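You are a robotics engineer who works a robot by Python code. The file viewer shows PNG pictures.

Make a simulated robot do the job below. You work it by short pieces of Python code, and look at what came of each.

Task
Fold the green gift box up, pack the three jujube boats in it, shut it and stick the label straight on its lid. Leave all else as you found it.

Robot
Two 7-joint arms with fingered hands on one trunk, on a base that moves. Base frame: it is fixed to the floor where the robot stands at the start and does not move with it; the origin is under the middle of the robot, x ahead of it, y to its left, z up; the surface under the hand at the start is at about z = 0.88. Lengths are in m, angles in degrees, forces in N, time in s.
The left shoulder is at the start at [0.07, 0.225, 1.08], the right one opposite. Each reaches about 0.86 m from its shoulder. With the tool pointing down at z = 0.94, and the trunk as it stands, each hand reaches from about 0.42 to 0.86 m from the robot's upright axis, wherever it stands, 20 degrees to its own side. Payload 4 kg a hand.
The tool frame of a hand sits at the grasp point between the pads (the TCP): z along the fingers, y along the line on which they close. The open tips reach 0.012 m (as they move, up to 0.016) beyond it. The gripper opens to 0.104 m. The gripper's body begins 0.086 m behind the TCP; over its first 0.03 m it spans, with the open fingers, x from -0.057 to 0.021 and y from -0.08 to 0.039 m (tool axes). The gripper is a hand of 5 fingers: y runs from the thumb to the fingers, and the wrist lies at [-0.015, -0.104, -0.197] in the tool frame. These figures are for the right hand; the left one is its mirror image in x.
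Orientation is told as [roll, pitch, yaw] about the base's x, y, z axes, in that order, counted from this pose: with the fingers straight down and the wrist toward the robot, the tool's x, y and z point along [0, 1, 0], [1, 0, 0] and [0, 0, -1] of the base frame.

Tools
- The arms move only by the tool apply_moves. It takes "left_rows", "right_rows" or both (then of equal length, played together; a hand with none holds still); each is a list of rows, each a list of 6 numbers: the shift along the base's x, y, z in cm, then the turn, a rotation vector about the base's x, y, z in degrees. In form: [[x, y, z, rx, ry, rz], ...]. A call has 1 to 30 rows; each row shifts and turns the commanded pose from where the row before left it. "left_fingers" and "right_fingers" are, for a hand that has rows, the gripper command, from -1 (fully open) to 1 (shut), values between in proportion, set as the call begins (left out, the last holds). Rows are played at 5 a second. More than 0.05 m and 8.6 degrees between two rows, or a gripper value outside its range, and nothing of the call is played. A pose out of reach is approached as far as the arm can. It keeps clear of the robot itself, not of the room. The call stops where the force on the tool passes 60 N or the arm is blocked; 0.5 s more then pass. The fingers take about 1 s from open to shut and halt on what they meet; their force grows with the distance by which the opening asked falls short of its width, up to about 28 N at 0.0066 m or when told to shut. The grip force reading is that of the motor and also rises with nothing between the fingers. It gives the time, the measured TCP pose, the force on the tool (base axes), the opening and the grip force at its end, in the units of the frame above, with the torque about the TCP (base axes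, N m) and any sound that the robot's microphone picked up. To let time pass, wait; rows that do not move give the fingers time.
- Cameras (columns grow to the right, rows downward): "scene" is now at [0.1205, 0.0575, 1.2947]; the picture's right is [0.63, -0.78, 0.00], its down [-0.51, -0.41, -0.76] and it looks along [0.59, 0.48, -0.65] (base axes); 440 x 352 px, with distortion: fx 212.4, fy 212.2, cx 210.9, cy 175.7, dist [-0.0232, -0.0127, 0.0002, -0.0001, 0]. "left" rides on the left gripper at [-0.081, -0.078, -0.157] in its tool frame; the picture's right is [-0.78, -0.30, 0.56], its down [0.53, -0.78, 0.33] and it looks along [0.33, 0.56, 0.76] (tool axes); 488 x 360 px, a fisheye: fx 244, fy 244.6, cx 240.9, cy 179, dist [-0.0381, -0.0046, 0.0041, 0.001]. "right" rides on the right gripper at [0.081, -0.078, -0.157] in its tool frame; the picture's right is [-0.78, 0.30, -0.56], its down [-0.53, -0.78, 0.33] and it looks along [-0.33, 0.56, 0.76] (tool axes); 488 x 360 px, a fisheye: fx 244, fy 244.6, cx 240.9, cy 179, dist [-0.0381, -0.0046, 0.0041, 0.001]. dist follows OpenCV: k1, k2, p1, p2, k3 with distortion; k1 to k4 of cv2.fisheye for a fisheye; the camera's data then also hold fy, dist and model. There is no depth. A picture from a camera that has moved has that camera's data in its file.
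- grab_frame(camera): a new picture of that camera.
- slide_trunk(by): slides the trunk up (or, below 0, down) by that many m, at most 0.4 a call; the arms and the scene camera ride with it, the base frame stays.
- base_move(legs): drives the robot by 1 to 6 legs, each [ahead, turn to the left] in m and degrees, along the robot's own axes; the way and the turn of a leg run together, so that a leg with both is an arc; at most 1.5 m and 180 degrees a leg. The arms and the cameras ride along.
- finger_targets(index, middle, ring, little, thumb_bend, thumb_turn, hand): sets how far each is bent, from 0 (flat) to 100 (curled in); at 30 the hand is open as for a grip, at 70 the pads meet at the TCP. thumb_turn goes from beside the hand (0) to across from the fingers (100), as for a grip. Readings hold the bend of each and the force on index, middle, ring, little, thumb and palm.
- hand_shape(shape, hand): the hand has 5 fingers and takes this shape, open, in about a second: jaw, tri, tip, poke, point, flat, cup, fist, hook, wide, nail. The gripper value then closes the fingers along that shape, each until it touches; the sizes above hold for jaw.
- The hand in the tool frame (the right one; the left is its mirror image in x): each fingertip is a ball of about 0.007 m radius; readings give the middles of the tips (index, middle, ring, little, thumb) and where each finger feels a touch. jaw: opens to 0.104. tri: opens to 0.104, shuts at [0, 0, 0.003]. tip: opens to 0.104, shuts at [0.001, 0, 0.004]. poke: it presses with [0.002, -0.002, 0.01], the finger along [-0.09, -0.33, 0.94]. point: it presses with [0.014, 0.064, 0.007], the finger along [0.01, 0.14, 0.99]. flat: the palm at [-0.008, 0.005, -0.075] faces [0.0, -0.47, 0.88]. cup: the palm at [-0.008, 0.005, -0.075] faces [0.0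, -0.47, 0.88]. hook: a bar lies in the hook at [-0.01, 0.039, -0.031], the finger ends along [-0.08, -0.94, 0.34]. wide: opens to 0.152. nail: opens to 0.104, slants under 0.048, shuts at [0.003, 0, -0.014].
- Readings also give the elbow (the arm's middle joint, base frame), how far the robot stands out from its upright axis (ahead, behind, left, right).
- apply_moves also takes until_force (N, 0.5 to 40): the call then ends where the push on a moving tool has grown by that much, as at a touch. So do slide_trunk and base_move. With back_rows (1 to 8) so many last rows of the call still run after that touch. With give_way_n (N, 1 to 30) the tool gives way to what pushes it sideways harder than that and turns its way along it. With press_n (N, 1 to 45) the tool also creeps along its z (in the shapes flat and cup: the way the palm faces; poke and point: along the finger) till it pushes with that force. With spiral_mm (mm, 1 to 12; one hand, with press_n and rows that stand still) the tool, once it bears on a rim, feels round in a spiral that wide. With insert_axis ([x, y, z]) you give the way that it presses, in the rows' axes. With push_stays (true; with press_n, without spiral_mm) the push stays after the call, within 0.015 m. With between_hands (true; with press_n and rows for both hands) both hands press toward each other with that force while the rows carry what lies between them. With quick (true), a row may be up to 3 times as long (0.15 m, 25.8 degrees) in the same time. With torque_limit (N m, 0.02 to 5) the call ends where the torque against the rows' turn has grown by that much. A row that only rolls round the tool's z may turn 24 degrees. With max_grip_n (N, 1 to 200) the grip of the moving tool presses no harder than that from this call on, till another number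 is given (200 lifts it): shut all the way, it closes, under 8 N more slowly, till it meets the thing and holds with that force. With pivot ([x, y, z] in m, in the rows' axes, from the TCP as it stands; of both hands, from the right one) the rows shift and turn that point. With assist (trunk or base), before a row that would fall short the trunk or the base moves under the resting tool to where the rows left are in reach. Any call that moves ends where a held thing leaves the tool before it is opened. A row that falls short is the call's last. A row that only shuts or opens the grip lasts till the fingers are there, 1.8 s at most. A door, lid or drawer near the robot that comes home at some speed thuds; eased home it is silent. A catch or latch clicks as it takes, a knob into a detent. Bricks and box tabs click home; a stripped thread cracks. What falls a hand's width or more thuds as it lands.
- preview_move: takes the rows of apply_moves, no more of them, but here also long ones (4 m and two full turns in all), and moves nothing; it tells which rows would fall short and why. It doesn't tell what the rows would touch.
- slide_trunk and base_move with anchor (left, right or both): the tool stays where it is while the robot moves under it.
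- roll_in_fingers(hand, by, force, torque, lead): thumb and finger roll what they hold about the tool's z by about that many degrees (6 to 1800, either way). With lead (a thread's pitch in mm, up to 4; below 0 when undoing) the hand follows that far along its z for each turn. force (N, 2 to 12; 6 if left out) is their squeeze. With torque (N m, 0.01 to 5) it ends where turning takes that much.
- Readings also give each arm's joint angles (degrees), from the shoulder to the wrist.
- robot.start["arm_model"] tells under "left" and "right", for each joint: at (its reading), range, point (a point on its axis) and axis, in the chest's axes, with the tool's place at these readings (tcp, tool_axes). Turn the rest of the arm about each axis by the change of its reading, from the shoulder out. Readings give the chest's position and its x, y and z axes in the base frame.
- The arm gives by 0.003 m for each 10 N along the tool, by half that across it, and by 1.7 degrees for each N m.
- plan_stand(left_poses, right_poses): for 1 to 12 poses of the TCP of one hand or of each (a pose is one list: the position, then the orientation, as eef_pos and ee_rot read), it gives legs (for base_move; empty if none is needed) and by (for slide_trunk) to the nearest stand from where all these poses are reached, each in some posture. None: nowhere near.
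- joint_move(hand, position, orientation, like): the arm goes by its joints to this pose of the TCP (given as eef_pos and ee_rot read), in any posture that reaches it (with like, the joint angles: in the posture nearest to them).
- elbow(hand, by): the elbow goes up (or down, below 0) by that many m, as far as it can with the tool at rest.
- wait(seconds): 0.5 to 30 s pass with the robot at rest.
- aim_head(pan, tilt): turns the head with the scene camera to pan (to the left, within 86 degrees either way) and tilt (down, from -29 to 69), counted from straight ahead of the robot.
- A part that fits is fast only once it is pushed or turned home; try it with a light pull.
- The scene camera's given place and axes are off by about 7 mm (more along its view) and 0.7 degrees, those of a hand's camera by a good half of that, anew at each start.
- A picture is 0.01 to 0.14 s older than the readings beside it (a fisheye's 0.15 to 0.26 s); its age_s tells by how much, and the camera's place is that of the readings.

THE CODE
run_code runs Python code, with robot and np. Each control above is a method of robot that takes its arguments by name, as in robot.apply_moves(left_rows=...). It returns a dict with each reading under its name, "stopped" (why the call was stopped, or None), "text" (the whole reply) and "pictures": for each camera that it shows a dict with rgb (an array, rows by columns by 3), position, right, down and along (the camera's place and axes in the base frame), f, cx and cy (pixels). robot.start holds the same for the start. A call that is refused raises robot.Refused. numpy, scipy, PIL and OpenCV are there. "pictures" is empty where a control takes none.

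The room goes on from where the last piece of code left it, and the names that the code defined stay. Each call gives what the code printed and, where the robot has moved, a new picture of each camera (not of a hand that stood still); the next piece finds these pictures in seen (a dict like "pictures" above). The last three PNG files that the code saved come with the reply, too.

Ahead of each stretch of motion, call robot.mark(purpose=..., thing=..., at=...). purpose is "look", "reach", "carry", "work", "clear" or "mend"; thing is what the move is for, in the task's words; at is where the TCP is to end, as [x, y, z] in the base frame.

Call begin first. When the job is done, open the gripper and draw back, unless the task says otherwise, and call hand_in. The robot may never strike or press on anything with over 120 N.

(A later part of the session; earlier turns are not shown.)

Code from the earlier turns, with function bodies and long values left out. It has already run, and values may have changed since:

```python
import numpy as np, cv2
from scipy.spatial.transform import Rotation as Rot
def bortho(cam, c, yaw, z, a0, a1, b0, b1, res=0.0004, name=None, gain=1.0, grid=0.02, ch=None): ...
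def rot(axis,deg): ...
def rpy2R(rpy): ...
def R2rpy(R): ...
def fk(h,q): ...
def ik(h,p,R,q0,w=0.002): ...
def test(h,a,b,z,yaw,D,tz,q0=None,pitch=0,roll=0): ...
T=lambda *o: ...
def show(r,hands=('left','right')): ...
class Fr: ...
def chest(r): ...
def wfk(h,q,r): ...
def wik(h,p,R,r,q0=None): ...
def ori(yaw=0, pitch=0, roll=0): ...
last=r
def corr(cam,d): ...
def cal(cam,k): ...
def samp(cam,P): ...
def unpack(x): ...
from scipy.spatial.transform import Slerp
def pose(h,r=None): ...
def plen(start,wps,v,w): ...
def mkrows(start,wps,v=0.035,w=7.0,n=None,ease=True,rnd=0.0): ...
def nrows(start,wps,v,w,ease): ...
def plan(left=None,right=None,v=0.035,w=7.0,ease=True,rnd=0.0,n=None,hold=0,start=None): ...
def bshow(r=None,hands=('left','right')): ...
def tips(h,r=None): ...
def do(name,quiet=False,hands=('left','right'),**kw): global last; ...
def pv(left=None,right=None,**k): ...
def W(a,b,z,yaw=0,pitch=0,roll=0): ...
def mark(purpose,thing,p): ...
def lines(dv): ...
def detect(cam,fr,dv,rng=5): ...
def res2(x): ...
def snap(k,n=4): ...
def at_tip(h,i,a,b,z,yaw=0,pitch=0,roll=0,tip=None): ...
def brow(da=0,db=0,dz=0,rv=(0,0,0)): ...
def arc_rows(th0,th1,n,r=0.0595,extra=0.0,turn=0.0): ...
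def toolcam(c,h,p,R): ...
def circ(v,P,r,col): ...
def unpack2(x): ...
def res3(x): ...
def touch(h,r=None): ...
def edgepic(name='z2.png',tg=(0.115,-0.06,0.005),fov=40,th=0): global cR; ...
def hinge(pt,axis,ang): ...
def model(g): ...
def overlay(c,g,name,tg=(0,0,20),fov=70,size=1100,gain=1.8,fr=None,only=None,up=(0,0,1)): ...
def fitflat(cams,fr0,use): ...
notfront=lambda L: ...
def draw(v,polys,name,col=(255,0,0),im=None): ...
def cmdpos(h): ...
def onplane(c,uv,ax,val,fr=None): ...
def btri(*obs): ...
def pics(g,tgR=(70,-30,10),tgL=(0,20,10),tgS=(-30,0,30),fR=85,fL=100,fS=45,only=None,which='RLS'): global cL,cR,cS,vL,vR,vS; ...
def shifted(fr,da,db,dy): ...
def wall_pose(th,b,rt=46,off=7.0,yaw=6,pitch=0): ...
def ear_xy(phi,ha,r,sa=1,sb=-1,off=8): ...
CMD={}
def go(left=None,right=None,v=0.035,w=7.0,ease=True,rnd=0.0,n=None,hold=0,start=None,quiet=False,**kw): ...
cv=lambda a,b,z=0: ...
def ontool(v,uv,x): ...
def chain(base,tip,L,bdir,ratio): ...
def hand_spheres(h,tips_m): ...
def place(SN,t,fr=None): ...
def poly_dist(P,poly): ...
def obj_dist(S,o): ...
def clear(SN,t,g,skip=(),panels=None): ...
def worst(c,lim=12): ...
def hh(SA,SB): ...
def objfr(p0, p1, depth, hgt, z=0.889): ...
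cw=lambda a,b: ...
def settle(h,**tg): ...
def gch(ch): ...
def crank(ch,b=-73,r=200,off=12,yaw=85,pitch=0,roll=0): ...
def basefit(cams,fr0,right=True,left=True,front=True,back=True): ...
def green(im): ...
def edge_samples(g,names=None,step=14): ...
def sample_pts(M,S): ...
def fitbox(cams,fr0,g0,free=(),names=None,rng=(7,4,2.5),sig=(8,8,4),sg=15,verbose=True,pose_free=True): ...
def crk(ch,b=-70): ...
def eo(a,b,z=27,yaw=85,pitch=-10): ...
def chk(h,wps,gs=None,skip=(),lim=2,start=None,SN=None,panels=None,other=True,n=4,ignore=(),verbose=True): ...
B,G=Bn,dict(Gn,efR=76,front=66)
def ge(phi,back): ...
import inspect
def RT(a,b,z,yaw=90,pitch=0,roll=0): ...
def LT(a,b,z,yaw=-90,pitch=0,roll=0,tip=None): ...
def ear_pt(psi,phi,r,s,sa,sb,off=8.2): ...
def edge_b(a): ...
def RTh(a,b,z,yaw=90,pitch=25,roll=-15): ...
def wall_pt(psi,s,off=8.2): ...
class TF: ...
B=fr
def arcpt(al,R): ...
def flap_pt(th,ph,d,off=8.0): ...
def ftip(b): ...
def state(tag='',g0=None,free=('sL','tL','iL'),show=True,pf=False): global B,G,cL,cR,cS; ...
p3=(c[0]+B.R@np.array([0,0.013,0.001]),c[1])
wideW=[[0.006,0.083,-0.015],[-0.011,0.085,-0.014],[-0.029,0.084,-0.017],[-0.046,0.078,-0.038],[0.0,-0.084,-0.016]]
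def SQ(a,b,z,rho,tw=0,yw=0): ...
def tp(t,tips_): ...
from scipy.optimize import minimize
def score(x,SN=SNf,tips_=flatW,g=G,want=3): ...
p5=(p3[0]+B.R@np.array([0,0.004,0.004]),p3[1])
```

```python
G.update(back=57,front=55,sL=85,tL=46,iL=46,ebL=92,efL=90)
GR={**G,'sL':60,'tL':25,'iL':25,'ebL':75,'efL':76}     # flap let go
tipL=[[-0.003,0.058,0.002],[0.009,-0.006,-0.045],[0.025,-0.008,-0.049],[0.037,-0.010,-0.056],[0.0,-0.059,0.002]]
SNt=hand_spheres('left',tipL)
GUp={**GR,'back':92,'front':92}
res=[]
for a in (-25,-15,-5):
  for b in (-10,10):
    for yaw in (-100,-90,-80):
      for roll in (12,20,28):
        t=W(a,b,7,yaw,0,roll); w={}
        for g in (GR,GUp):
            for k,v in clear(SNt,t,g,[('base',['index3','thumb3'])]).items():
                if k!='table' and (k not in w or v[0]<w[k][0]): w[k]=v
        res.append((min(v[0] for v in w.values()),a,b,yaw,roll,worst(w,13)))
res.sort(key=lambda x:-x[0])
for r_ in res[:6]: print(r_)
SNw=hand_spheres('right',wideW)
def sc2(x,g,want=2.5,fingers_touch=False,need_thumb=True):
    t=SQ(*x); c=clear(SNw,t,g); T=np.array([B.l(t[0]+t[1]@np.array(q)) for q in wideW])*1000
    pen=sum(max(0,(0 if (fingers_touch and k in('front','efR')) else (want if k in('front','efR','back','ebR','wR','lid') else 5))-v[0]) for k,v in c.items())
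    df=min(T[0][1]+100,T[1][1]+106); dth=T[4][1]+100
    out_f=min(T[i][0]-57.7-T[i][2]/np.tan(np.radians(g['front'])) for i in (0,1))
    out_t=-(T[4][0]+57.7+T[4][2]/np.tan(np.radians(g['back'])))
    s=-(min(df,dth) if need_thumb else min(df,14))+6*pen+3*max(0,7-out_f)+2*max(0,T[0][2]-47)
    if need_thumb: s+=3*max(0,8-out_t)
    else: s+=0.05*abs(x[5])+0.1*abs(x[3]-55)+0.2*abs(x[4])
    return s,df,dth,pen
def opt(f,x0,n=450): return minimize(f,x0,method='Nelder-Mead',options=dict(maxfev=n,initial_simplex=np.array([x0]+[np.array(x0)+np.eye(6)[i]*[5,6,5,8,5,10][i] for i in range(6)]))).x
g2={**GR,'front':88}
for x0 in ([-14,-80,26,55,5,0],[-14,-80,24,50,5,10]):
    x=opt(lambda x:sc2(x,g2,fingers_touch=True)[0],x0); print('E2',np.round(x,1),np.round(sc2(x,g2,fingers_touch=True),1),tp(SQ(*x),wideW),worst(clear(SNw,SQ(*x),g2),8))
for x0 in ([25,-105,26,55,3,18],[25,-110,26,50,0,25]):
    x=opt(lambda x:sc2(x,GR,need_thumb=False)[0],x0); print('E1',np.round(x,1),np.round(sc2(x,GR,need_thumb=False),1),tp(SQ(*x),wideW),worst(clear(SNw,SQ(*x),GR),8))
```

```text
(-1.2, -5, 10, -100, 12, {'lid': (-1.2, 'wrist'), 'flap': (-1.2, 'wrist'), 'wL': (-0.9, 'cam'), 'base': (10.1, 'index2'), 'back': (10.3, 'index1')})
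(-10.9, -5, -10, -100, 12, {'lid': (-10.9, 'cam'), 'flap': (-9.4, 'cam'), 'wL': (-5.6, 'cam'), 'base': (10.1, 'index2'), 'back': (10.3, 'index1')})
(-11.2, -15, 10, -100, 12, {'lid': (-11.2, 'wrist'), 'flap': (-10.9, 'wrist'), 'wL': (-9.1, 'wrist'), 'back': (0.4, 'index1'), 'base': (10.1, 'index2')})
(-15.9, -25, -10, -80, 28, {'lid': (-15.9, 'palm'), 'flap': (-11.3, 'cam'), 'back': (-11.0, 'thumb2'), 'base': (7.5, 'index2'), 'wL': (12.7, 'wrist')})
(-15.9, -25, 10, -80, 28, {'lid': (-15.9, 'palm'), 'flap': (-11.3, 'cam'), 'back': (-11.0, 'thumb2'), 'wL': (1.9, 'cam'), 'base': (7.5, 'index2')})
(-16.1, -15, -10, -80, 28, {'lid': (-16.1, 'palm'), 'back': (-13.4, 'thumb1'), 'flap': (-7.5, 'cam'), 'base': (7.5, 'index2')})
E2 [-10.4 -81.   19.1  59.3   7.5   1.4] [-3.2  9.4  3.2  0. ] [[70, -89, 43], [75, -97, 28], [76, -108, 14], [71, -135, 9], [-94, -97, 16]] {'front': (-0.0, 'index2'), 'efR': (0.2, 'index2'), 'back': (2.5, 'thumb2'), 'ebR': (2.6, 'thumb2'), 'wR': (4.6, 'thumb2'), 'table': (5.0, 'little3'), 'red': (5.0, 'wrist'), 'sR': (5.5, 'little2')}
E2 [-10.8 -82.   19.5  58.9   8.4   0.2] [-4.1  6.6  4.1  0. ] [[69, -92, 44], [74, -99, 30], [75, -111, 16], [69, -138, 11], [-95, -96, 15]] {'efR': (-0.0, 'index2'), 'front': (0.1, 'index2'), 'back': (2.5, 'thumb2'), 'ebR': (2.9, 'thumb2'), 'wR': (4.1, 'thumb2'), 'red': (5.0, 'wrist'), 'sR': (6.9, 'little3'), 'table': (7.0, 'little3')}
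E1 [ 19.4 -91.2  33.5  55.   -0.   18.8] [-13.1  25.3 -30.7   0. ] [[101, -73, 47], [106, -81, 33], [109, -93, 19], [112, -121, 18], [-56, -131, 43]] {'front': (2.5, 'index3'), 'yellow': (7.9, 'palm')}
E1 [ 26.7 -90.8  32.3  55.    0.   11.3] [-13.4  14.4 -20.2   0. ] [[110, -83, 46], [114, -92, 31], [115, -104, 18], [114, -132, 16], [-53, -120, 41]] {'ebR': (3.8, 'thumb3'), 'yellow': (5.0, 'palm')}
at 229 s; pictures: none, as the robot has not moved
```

```python
res=[]
for a in (-22,-12,-2):
  for b in (-10,10):
    for yaw in (-105,-95,-85):
      for roll in (-10,-17,-24):
        t=W(a,b,7,yaw,0,roll); w={}
        for g in (GR,GUp):
            for k,v in clear(SNt,t,g,[('base',['index3','thumb3','index2'])]).items():
                if k!='table' and (k not in w or v[0]<w[k][0]): w[k]=v
        res.append((min(v[0] for v in w.values()),a,b,yaw,roll,worst(w,15)))
res.sort(key=lambda x:-x[0])
for r_ in res[:6]: print(r_)
R1=[RT(0,0,30,90,25,-15),RT(5,-30,100,88,22,-12)]
Rm=(B.w(np.array([20,-175,135])/1000),Slerp([0,1],Rot.from_matrix([R1[-1][1],SQ(19,-91,33,55,0,19)[1]]))(0.4).as_matrix())
E0=SQ(28,-112,75,55,0,19); E1=SQ(21,-91,33.5,55,0,18.8); E1b=SQ(-10,-97,23,57,6,15); E2=SQ(-10.5,-81,20.5,58,7.5,1); E3=SQ(0,-84,29,58,4,0)
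pv(right=R1+[Rm,E0,E1,E1b,E2,E3])
print(last['right_joint angles'], last['right_elbow'])
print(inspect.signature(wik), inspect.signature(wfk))
```

```text
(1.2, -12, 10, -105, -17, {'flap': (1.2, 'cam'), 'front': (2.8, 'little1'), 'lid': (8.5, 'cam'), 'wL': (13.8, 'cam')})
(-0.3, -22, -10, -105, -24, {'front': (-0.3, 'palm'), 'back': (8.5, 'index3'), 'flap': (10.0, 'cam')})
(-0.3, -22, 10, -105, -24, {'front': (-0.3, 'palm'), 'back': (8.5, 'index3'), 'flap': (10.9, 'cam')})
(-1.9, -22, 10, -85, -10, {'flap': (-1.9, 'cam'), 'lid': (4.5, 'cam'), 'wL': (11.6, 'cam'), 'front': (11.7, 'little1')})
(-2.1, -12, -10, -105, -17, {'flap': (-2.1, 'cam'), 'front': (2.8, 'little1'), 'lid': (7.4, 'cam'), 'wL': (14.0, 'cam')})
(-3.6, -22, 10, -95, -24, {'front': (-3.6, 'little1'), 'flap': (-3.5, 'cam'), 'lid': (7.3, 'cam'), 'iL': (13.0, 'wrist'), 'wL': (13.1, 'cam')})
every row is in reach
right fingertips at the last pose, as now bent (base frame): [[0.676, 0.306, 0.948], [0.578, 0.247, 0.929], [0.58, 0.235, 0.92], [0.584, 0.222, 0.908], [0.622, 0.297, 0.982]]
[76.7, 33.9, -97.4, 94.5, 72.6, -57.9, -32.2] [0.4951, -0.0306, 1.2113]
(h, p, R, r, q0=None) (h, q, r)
at 229 s; pictures: scene
```

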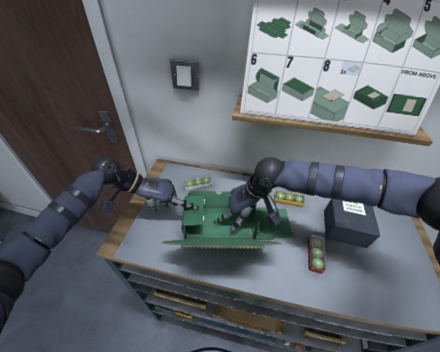

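```python
GUp={**GR,'back':82,'front':90}
res=[]
for a in (-22,-14,-6):
  for b in (-10,10):
    for yaw in (-100,-90,-82):
      for roll in (0,-6,-12):
        t=W(a,b,7,yaw,0,roll); w={}
        for g in (GR,GUp):
            for k,v in clear(SNt,t,g,[('base',['index3','thumb3','index2','thumb2'])]).items():
                if k!='table' and (k not in w or v[0]<w[k][0]): w[k]=v
        res.append((min(v[0] for v in w.values()),a,b,yaw,roll,worst(w,18)))
res.sort(key=lambda x:-x[0])
for r_ in res[:6]: print(r_)
```

```text
(8.7, -14, 10, -100, -12, {'flap': (8.7, 'cam'), 'front': (9.8, 'little1'), 'lid': (10.7, 'cam'), 'wL': (14.3, 'cam')})
(5.4, -14, -10, -100, -12, {'flap': (5.4, 'cam'), 'lid': (9.2, 'cam'), 'front': (9.8, 'little1'), 'wL': (13.9, 'cam')})
(2.3, -6, -10, -100, -12, {'front': (2.3, 'little1'), 'flap': (13.3, 'cam'), 'lid': (16.1, 'cam')})
(2.3, -6, 10, -100, -12, {'front': (2.3, 'little1'), 'flap': (16.1, 'cam'), 'lid': (17.4, 'cam')})
(1.6, -22, 10, -100, -12, {'flap': (1.6, 'cam'), 'lid': (4.6, 'cam'), 'wL': (9.0, 'cam'), 'back': (14.5, 'index3'), 'front': (17.3, 'little1')})
(0.5, -6, 10, -100, -6, {'lid': (0.5, 'cam'), 'flap': (0.5, 'cam'), 'wL': (3.5, 'cam'), 'front': (9.4, 'little1')})
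at 229 s; pictures: none, as the robot has not moved
```

```python
SNl=hand_spheres('left',last['left_fingertips']); t9=np.array(last['left_fingertips'][0])
L1=[LT(1,78,96,-88,-12,tip=t9),LT(0,92,122,-90,-9,tip=t9),LT(-2,92,150,-92,-5,tip=t9)]
gsL=[{**G,'sL':80,'tL':35,'iL':35},{**G,'sL':65,'tL':27,'iL':27},GR]
ok=chk('left',L1,gsL,SN=SNl,skip=[('iL',['index3','index2'])])
if ok:
    mark("mend","green gift box, left side flap",L1[-1])
    go(left=L1,v=0.015,start='cmd',hold=1)
    print(last['left_fingertips'][0])
    fr,g=state(g0={**GR,'sL':66,'tL':24,'iL':24},free=('sL','tL','iL','back','front','ebL','efL'))
```

```text
clear {}
t 231.7 stopped None
L box [  9.9 175.5 129.6] rpy [  0.5  -5.  -91.8] F [ 0.2  0.5 -0.6] gap 0.1095 fingers bend [26.0, 92.0, 92.0, 92.0, 28.0, 100.0] ff [0.0, 0.1, 0.1, 0.1, 0.1, 0.0]
R box [ 12.9 -91.1  20.3] rpy [-14.8  22.7  89.7] F [-2.   3.  11.3] gap 0.05 fingers bend [0.0, 92.0, 92.0, 93.0, 34.0, 39.0] ff [11.0, 0.1, 0.1, 0.1, 0.0, 0.1]
  | right_still pressing with: 10 | right_touch: [[0.0127, 0.1031, -0.0254], -, -, -, -] | left joints allow a turn about the tool's z of: [130.0, -200.0]
[-0.0072, 0.065, 0.0015]
edges 175 med 0.84 shift [0. 0. 0.] sd [8.  8.  4.  0.9 7.9 7.9 0.1 1.1 1.  1.8] {'sL': 65.5, 'tL': 28.7, 'iL': 16.1, 'back': 57.3, 'front': 64.2, 'ebL': 74.2, 'efL': 80.0}
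at 232 s; pictures: scene, right, left, zL.png, zR.png, zS.png
```

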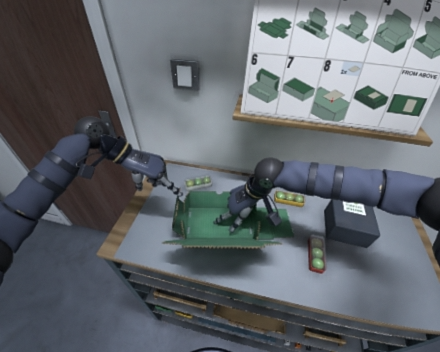

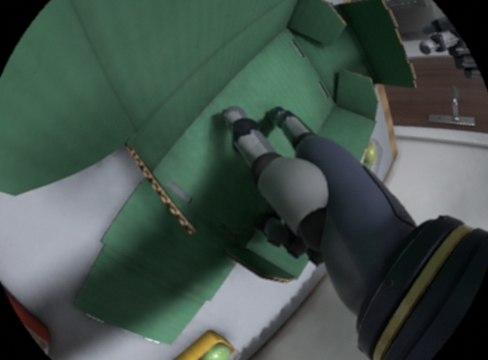

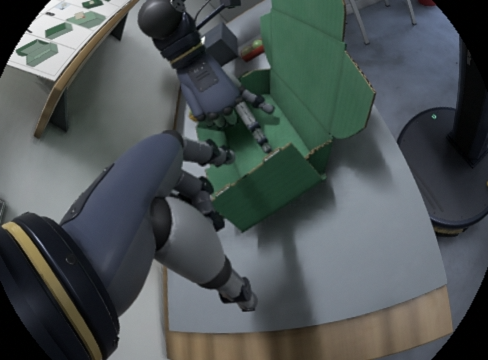

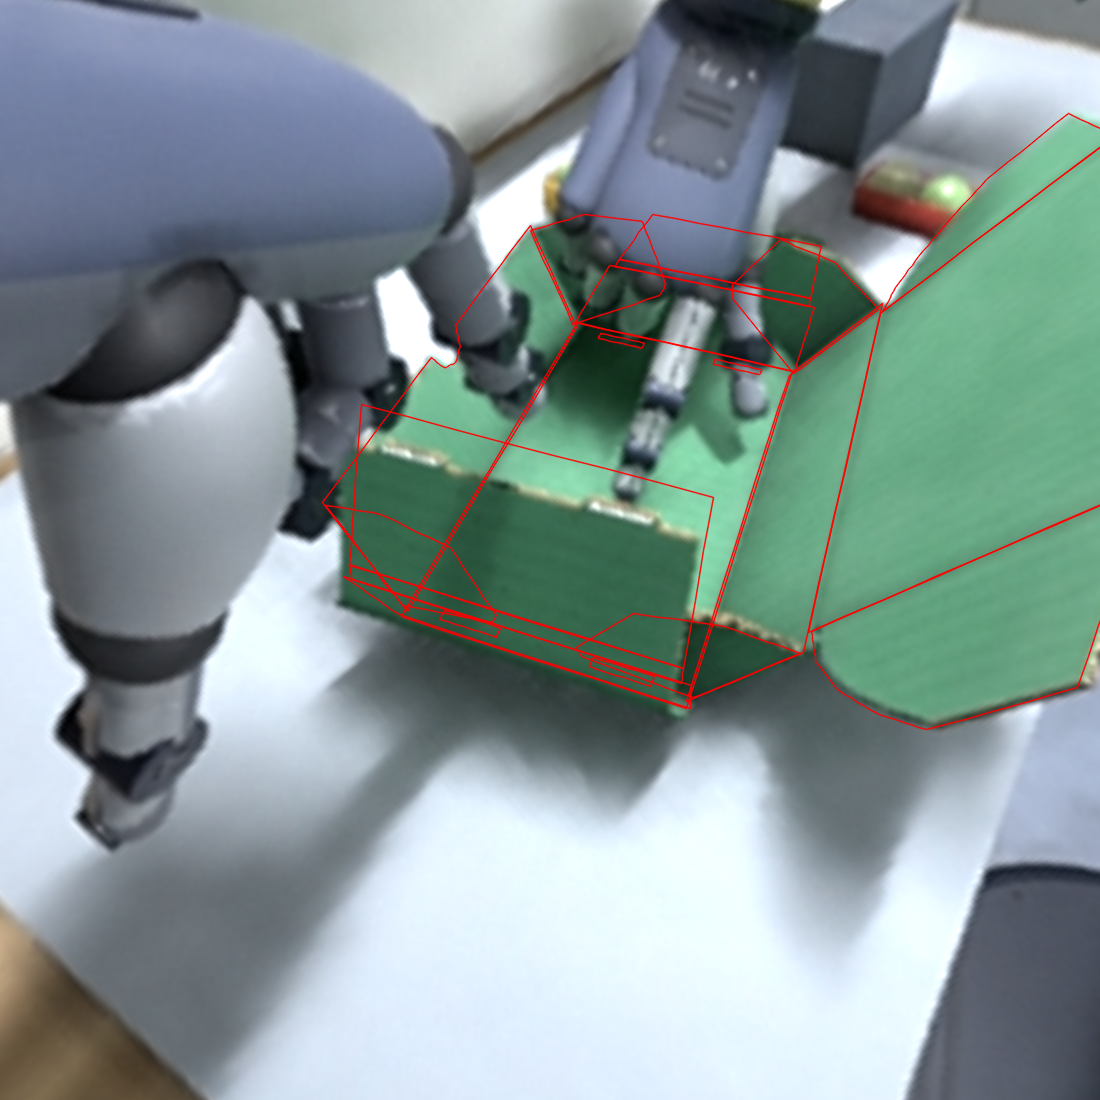

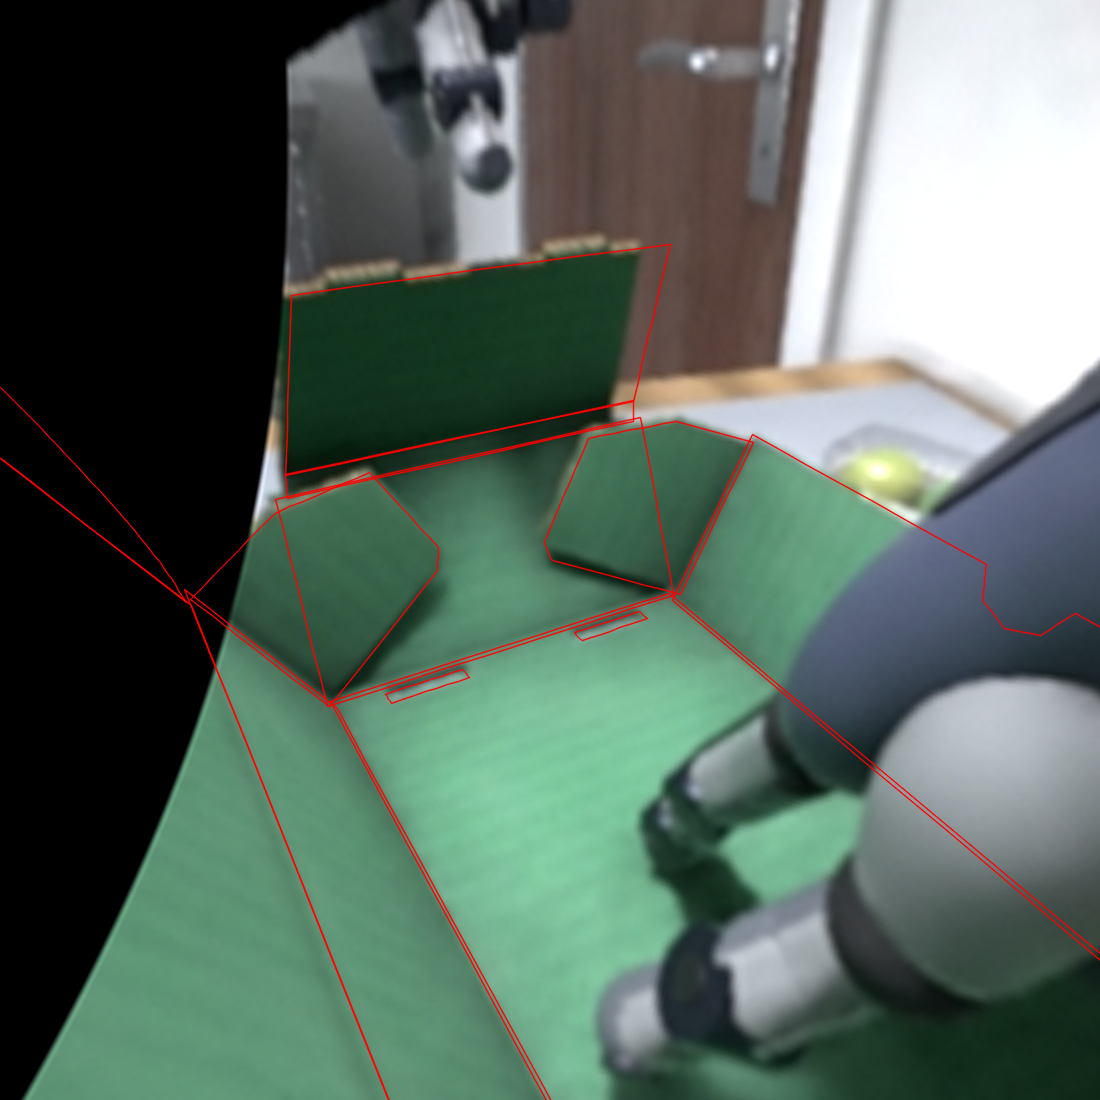

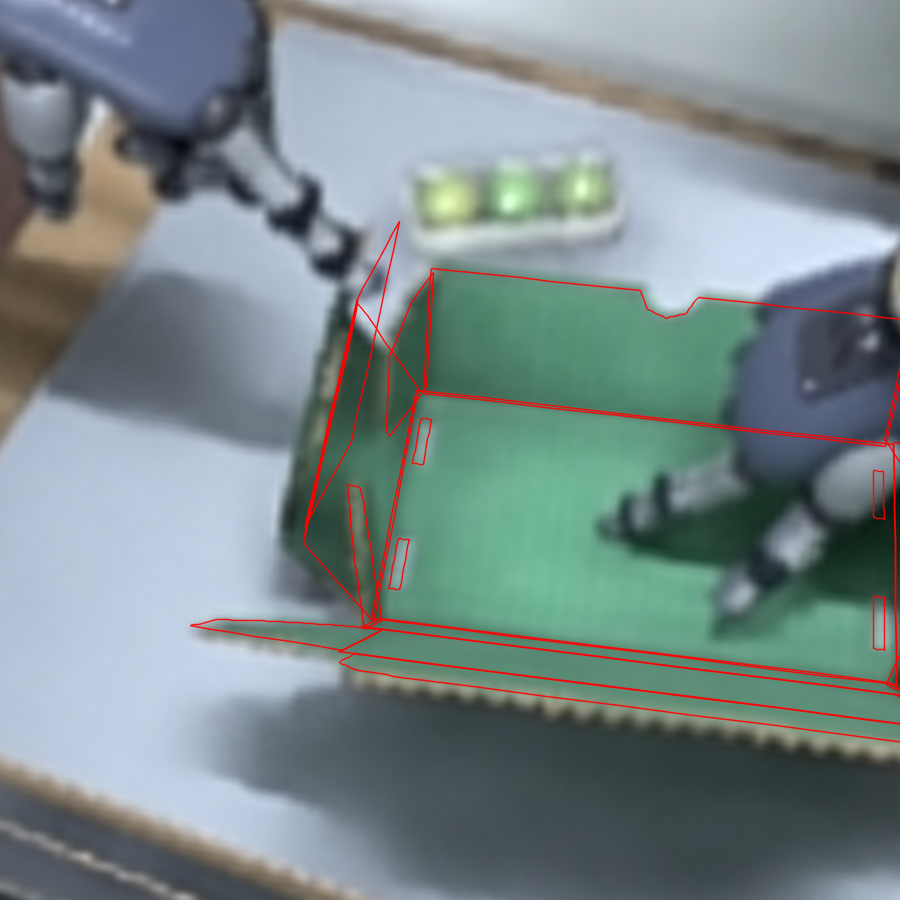

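```python
G.update(sL=58,tL=23,iL=22,back=57,front=64,ebL=74,efL=79); GR=dict(G)
CMD['right']=cmdpos('right')
SNr=hand_spheres('right',last['right_fingertips']); SNl=hand_spheres('left',last['left_fingertips'])
R1=[RT(-2,4,30,90,25,-15),RT(5,-30,105,88,22,-12),Rm]
L2=[W(4,150,142,-94,-2,-3),W(-6,90,148,-98,0,-9),W(-14,22,135,-100,0,-12)]
ok=chk('right',R1,G,skip=[('base',['index3'])],ignore=('table',),other=False) & chk('left',L2,G,other=False)
pl=plan(left=L2,right=R1,start=dict(CMD),v=0.03)
def simrows(h,rows,st):
    p,R=st; out=[]
    for r_ in rows:
        p=p+np.array(r_[:3])/100; R=Rot.from_rotvec(np.radians(r_[3:])).as_matrix()@R; out.append((p,R))
    return out
PL=simrows('left',pl['left_rows'],CMD['left']); PR=simrows('right',pl['right_rows'],CMD['right'])
dmin=min(hh(place(SNl,a_),place(SNr,b_))[0] for a_,b_ in zip(PL,PR)); print('hands',dmin,len(PL))
if ok and dmin>10:
    mark("reach","green gift box, long walls",E1)
    go(left=L2,right=R1,start='cmd',v=0.03)
    CMD['right']=pose('right')
    do('hand_shape',shape='wide',hand='right',quiet=True); do('hand_shape',shape='tip',hand='left')
    print(last['left_fingertips'],last['right_fingertips'])
```

```text
NOT CLEAR {'shelf': (-5.5, 'wrist', 2)}
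clear {}
hands 62.1 12
at 232 s; pictures: scene
```

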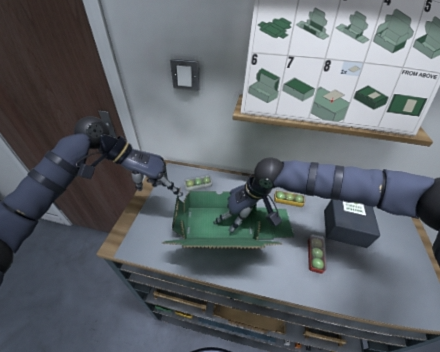

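```python
def mixR(Ra,Rb,s): return Slerp([0,1],Rot.from_matrix([Ra,Rb]))(s).as_matrix()
Ra=RT(0,-30,100,86,18,-15)
best=None
for a in (0,10,20):
  for b in (-150,-175):
    for z in (100,115):
      for s in (0.5,0.65,0.8):
        t=(B.w(np.array([a,b,z])/1000),mixR(Ra[1],E0[1],s))
        m1=min(min(v[0] for v in clear(S_,t,G).values()) for S_ in (SNr,SNw,hand_spheres('right',[[0.01,0.09,-0.02],[-0.011,0.03,0.006],[-0.028,0.03,0.002],[-0.043,0.03,-0.012],[0.06,-0.03,-0.01]])))
        if best is None or m1>best[0]: best=(m1,a,b,z,s,t)
print(best[:5]); Rm=best[5]
R1=[RT(-2,4,30,90,25,-15),Ra,Rm]
ok=chk('right',R1,G,skip=[('base',['index3'])],ignore=('table',),other=False,lim=6,n=8)
pl=plan(left=L2,right=R1,start=dict(CMD),v=0.03)
PL=simrows('left',pl['left_rows'],CMD['left']); PR=simrows('right',pl['right_rows'],CMD['right'])
dmin=min(hh(place(SNl,a_),place(SNr,b_))[0] for a_,b_ in zip(PL,PR)); print('hands',dmin,len(PL))
if ok and dmin>10:
    mark("reach","green gift box, long walls",E1)
    go(left=L2,right=R1,start='cmd',v=0.03,quiet=True)
    CMD['right']=pose('right')
    do('hand_shape',shape='wide',hand='right',quiet=True); do('hand_shape',shape='tip',hand='left')
    print(last['left_fingertips'],last['right_fingertips'])
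```

```text
(44.9, 0, -175, 100, 0.8)
clear {}
hands 83.0 17
t 238.3 stopped None
L box [-13.9  21.3 135.4] rpy [-12.1   0.  -99.8] F [-0.4 -0.1  0.3] gap 0.1034 tip bend [30.0, 93.0, 95.0, 95.0, 31.0, 95.0] ff [0.1, 0.0, 0.0, 0.1, 0.0, 0.1]
R box [   0.7 -177.   100.9] rpy [39.9 -1.9 34.9] F [-0.1 -0.1 -0.4] gap 0.1515 wide bend [14.0, 16.0, 13.0, 0.0, 0.0, 100.0] ff [0.0, 0.0, 0.0, 0.0, 0.0, 0.0]
[[-0.001, 0.058, 0.002], [0.0086, -0.005, -0.0479], [0.0246, -0.008, -0.055], [0.0358, -0.0097, -0.06], [-0.0002, -0.0591, 0.0019]] [[0.0059, 0.0818, -0.0151], [-0.0109, 0.0832, -0.0121], [-0.0272, 0.0841, -0.0171], [-0.0459, 0.0781, -0.0382], [-0.0004, -0.084, -0.0149]]
at 238 s; pictures: scene, right, left
```

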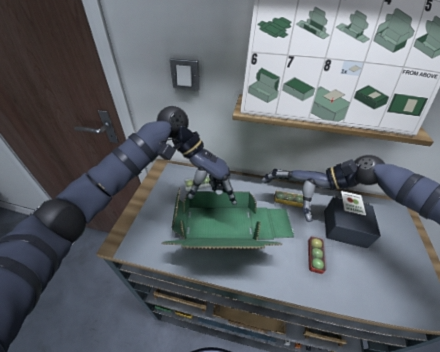

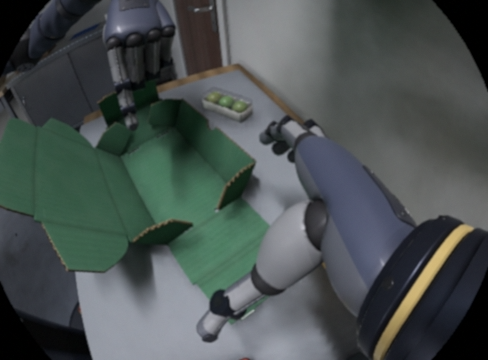

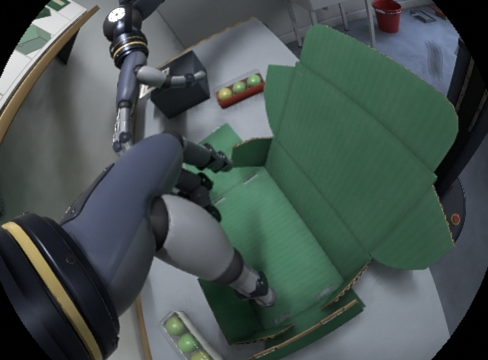

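```python
cS=snap('scene'); cL=snap('left'); cR=snap('right')
fr,g=fitbox([cR,cS,cL],B,G,free=('back','front','ebR','efR','sL'),rng=(6,4,2.5),pose_free=True)
overlay(cR,g,'zR.png',tg=(0,-50,30),fov=80,fr=fr)
B=fr; G.update({k:float(g[k]) for k in ('back','front','ebR','efR')})
tipL=last['left_fingertips']; SNt=hand_spheres('left',tipL); wideW=last['right_fingertips']; SNw=hand_spheres('right',wideW)
LH=W(-14,12,13,-100,0,-12)
E0=SQ(26,-112,72,55,0,19); E1=SQ(19,-91,33.5,55,0,18.8)
ok=chk('left',[LH],G,other=False,ignore=('table',)) & chk('right',[E0,E1],G,other=False)
print(hh(place(SNt,LH),place(SNw,E1)),hh(place(SNt,LH),place(SNw,SQ(-10.5,-81,20.5,58,7.5,1))))
if ok:
    mark("reach","green gift box, floor and long walls",E1)
    go(left=[LH],right=[E0,E1],v=0.025,quiet=True)
    do('apply_moves',left_rows=[brow(dz=-2)]*3+[[0]*6]*4,press_n=18,push_stays=True,insert_axis=[0,0,-1])
    print(tips('left'),tips('right'))
    cS=snap('scene'); cL=snap('left'); cR=snap('right')
    overlay(cR,G,'zR.png',tg=(20,-90,30),fov=80); overlay(cL,G,'zL.png',tg=(0,-90,30),fov=80)
```

```text
edges 253 med 0.79 shift [-1.9 -2.1  0.1] sd [0.2 0.2 0.1 0.1 0.5 0.5 0.6 0.3] {'back': 57.8, 'front': 63.5, 'ebR': 72.6, 'efR': 72.0, 'sL': 55.0}
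clear {'base': (3.2, 'thumb3', 0)}
clear {'yellow': (7.3, 'palm', 1), 'front': (9.5, 'index3', 1)}
(65.1, 'palm', 'index3') (63.0, 'palm', 'index3')
t 242.3 stopped None
L box [-12.7   9.6   6.4] rpy [ -11.3   -0.3 -100. ] F [-1.   1.4 19.5] gap 0.0976 tip bend [32.0, 93.0, 95.0, 96.0, 30.0, 97.0] ff [10.6, 0.0, 0.0, 0.1, 7.8, 0.0]
R box [ 18.2 -92.4  36.6] rpy [54.9 -0.2 18.9] F [-0.2  0.1 -0.2] gap 0.1515 wide bend [14.0, 16.0, 13.0, 0.0, 0.0, 100.0] ff [0.0, 0.0, 0.1, 0.0, 0.0, 0.0]
  | left_mean force: [-0.94, 1.16, 18.93] | left_still pressing with: 18 | left_touch: [[0.0017, 0.0605, 0.0067], -, -, -, [0.0019, -0.0627, 0.0067]] | right_mean force: [0.08, -0.13, -0.22] | left joints allow a turn about the tool's z of: [40.0, -140.0]
[[-23.1 -46.6   3.1]
 [  6.   10.5  50.9]
 [ 23.7  10.8  55.9]
 [ 35.3   9.4  59.6]
 [ -2.4  70.6   4.7]] [[  98.4  -74.3   50.4]
 [ 102.2  -80.7   34.9]
 [ 107.4  -93.1   24.5]
 [ 110.8 -121.6   21.3]
 [ -57.2 -131.4   44.5]]
at 247 s; pictures: scene, right, left, zR.png, zL.png
```

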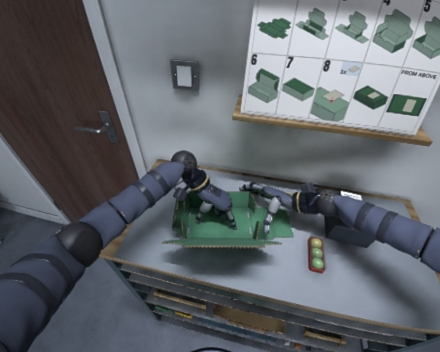

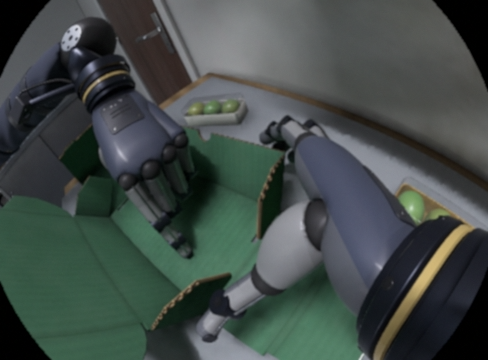

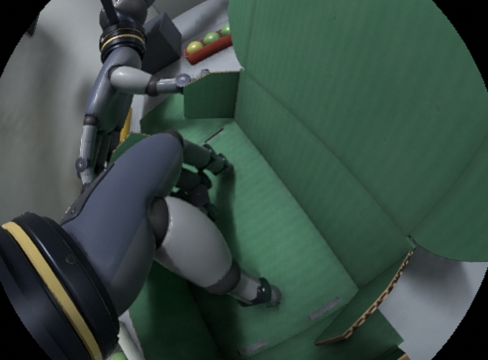

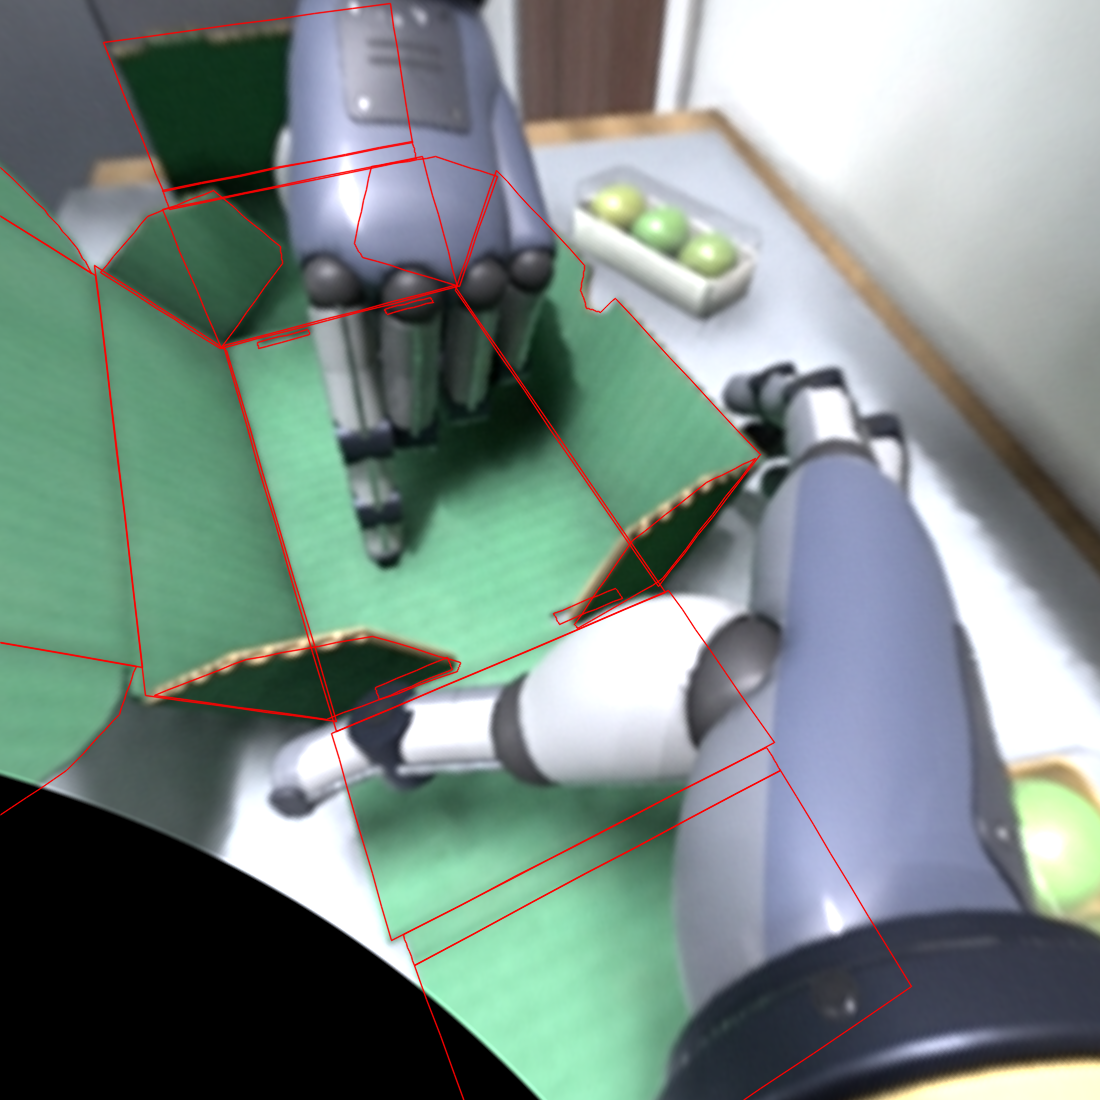

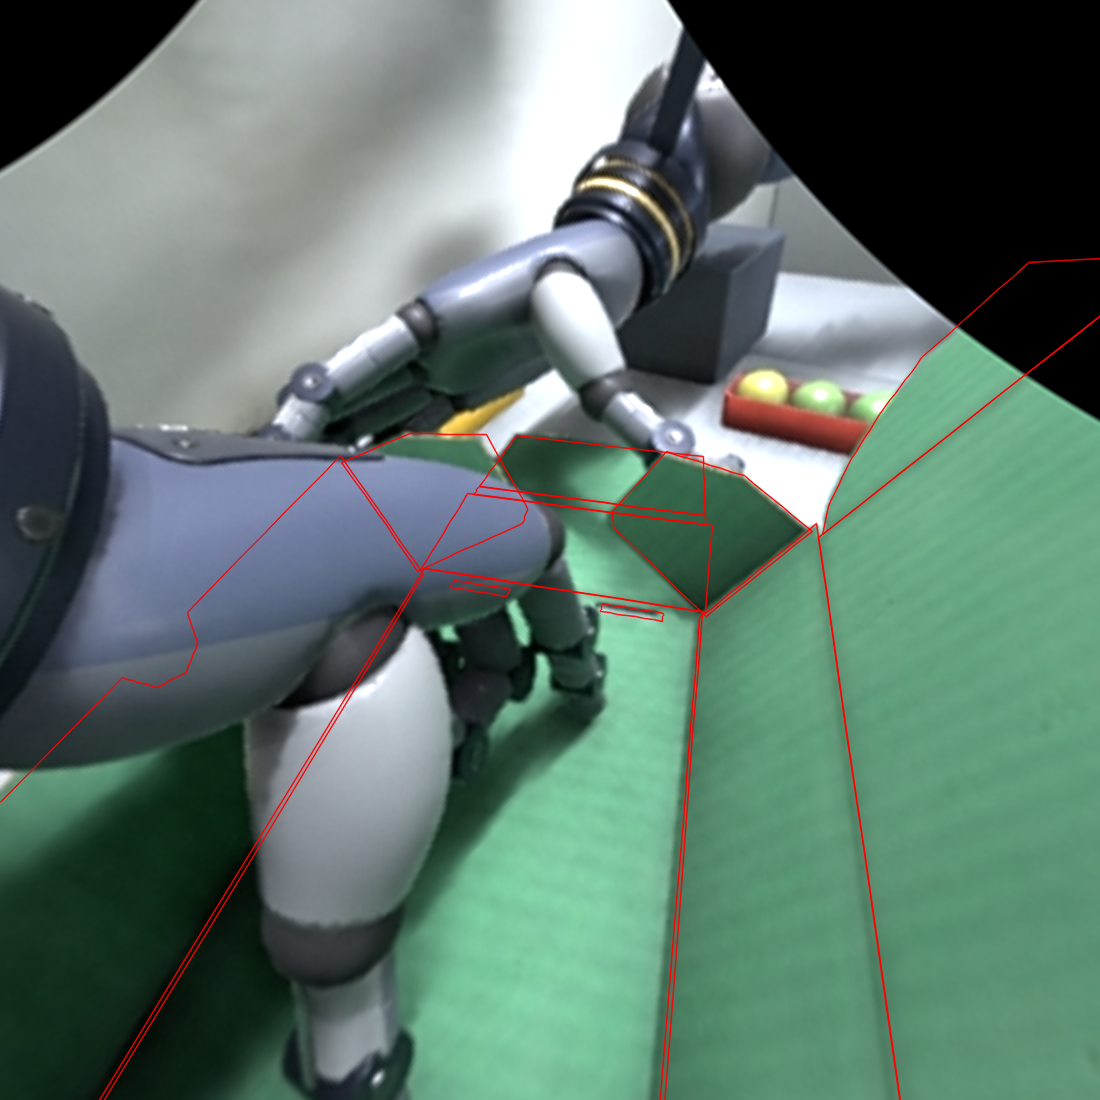

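```python
E1a=SQ(3,-94,28,56,3,17); E1b=SQ(-11,-95,23.5,57,6,13); E2=SQ(-11,-81,21,58,7.5,1)
for t,f in ((E1a,78),(E1b,90),(E2,88)):
    print(tp(t,wideW),worst(clear(SNw,t,{**G,'front':f}),8))
mark("work","green gift box, long walls",E2)
go(right=[E1a,E1b],v=0.009,w=3,start='cmd',hold=1)
print(tips('right'),touch('right'))
cS=snap('scene'); cL=snap('left'); cR=snap('right')
fr,g=fitbox([cR,cS,cL],B,{**G,'front':86},free=('back','front','efR','ebR'),rng=(8,4,2.5),pose_free=True)
overlay(cR,g,'zR.png',tg=(0,-90,30),fov=80,fr=fr); overlay(cL,g,'zL.png',tg=(0,-90,30),fov=80,fr=fr)
```

```text
[[83, -79, 46], [87, -85, 30], [93, -97, 19], [95, -126, 15], [-74, -131, 32]] {'front': (5.4, 'index2'), 'efR': (6.3, 'index2')}
[[69, -86, 45], [74, -92, 30], [78, -104, 19], [79, -133, 14], [-90, -126, 22]] {'efR': (2.8, 'index2'), 'front': (3.0, 'index2')}
[[69, -89, 45], [72, -96, 29], [75, -108, 18], [70, -136, 13], [-95, -95, 18]] {'efR': (-1.0, 'index2'), 'front': (-0.9, 'index2'), 'back': (1.2, 'thumb2'), 'ebR': (1.7, 'thumb2'), 'wR': (3.0, 'thumb2')}
t 249.6 stopped None
L box [-13.2   8.    8.3] rpy [ -11.3   -0.2 -100.5] F [-1.1  0.2 17.5] gap 0.088 tip bend [33.0, 93.0, 95.0, 96.0, 38.0, 97.0] ff [9.2, 0.0, 0.0, 0.0, 9.1, 0.0]
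R box [-13.1 -95.   25.2] rpy [57.  -6.2 12.8] F [ 0.7 -1.3  1.2] gap 0.1518 wide bend [14.0, 16.0, 13.0, 0.0, 0.0, 100.0] ff [1.8, 0.0, 0.0, 0.1, 0.0, 0.1]
  | left_still pressing with: 18 | left_touch: [[0.0038, 0.0593, 0.0086], -, -, -, [0.0055, -0.0663, 0.0066]] | right_touch: [[0.008, 0.071, -0.0288], -, -, -, -] | right joints allow a turn about the tool's z of: [10.0, -120.0]
[[  67.5  -85.6   46. ]
 [  71.4  -92.2   31.6]
 [  76.3 -104.5   20.9]
 [  77.2 -132.9   16. ]
 [ -92.5 -126.1   23.9]] [(0, 'box', [57.8, -99.1, 55.1], 'rel', [-9.7, -13.5, 9.1])]
edges 139 med 0.87 shift [ 2.   0.5 -0.6] sd [0.2 0.2 0.1 0.1 0.6 1.9 0.7] {'back': 57.2, 'front': 93.4, 'efR': 77.4, 'ebR': 71.2}
at 255 s; pictures: scene, right, zR.png, zL.png
```

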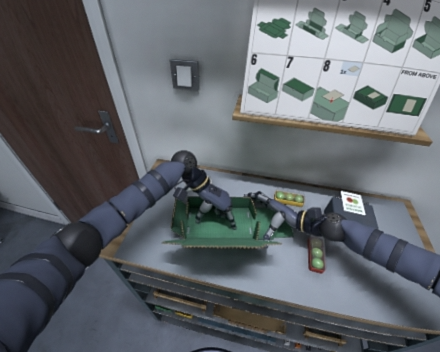

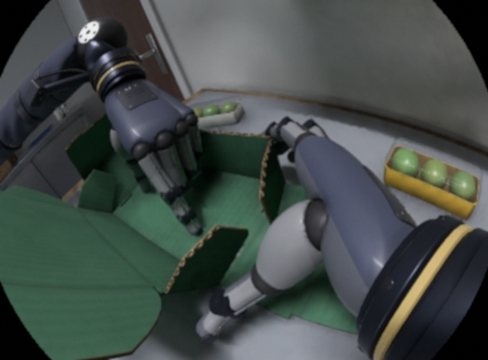

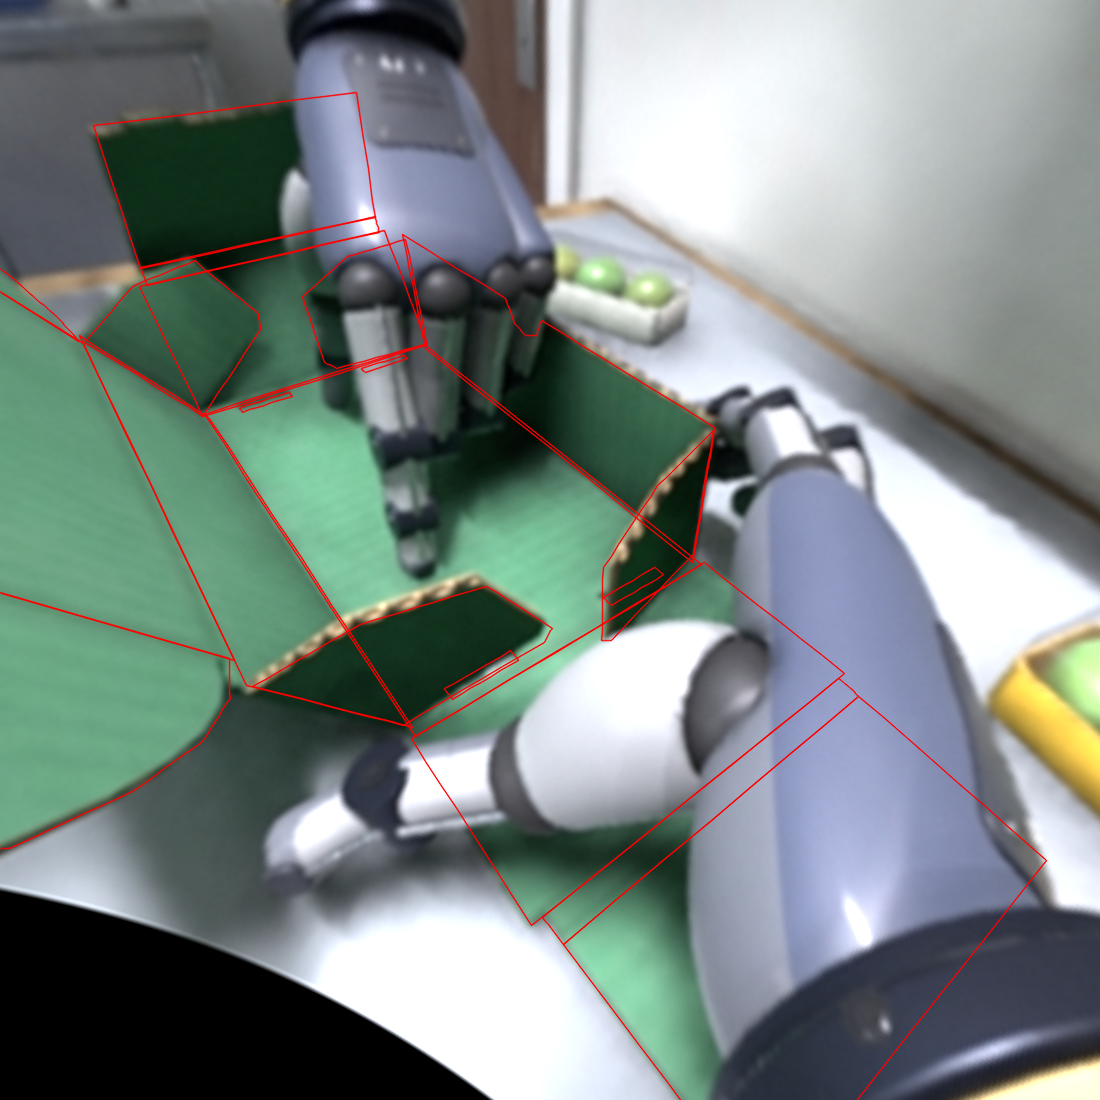

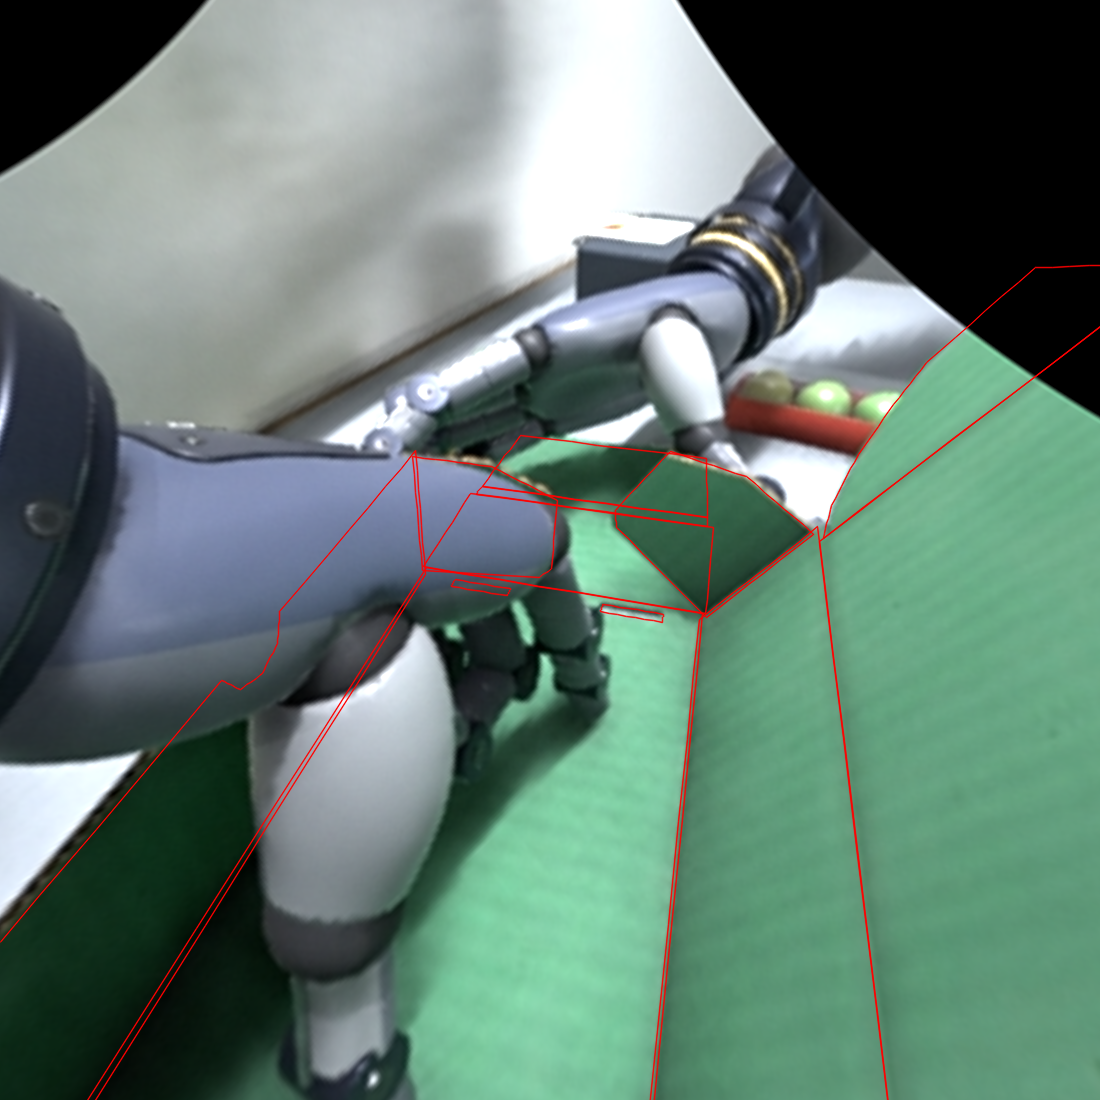

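```python
E2=SQ(-8,-80,19.5,58,7.5,0.5)
print(tp(E2,wideW),worst(clear(SNw,E2,{**G,'front':89}),8))
go(right=[E2],v=0.006,w=3,start='cmd',hold=1)
print(tips('right'),touch('right'))
cS=snap('scene'); cL=snap('left'); cR=snap('right')
fr,g=fitbox([cR,cS,cL],B,{**G,'front':90},free=('back','front','efR','ebR'),rng=(8,4,2.5),pose_free=True)
overlay(cR,g,'zR.png',tg=(0,-90,30),fov=80,fr=fr)
```

```text
[[71, -89, 43], [75, -95, 28], [77, -108, 17], [72, -136, 11], [-92, -94, 16]] {'back': (-1.0, 'thumb2'), 'ebR': (-0.6, 'thumb2'), 'front': (1.7, 'index2'), 'efR': (1.7, 'index2'), 'wR': (4.5, 'thumb2'), 'table': (6.9, 'little3'), 'sR': (7.9, 'little2')}
t 258.4 stopped None
L box [-13.1   7.5   8.5] rpy [ -11.3   -0.3 -100.4] F [-0.7  1.1 18.7] gap 0.087 tip bend [34.0, 93.0, 95.0, 96.0, 38.0, 97.0] ff [10.3, 0.0, 0.0, 0.0, 9.3, 0.0]
R box [ -9.4 -81.9  21.3] rpy [58.  -7.6  0.8] F [ 0.6 -5.1  1. ] gap 0.1518 wide bend [15.0, 16.0, 13.0, 0.0, 0.0, 100.0] ff [0.6, 0.1, 0.0, 0.1, 4.4, 0.0]
  | left_still pressing with: 18 | left_touch: [[0.0037, 0.0589, 0.0088], -, -, -, [0.0055, -0.065, 0.007]] | right_touch: [[0.0109, 0.0718, -0.0285], -, -, -, [0.0034, -0.0628, -0.0209]] | right joints allow a turn about the tool's z of: [40.0, -160.0]
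[[  70.2  -89.8   44.5]
 [  73.7  -96.7   29.5]
 [  76.2 -109.5   18.5]
 [  71.3 -137.4   13.1]
 [ -93.6  -96.3   17.1]] [(0, 'box', [58.8, -99.3, 54.9], 'rel', [-11.3, -9.5, 10.4]), (4, 'box', [-73.3, -98.7, 26.8], 'rel', [20.3, -2.5, 9.7])]
edges 109 med 0.73 shift [ 2.1 -0.6 -0.5] sd [0.2 0.3 0.1 0.1 0.3 1.7 1.1] {'back': 57.0, 'front': 92.4, 'efR': 79.4, 'ebR': 80.8}
at 263 s; pictures: scene, right, zR.png
```

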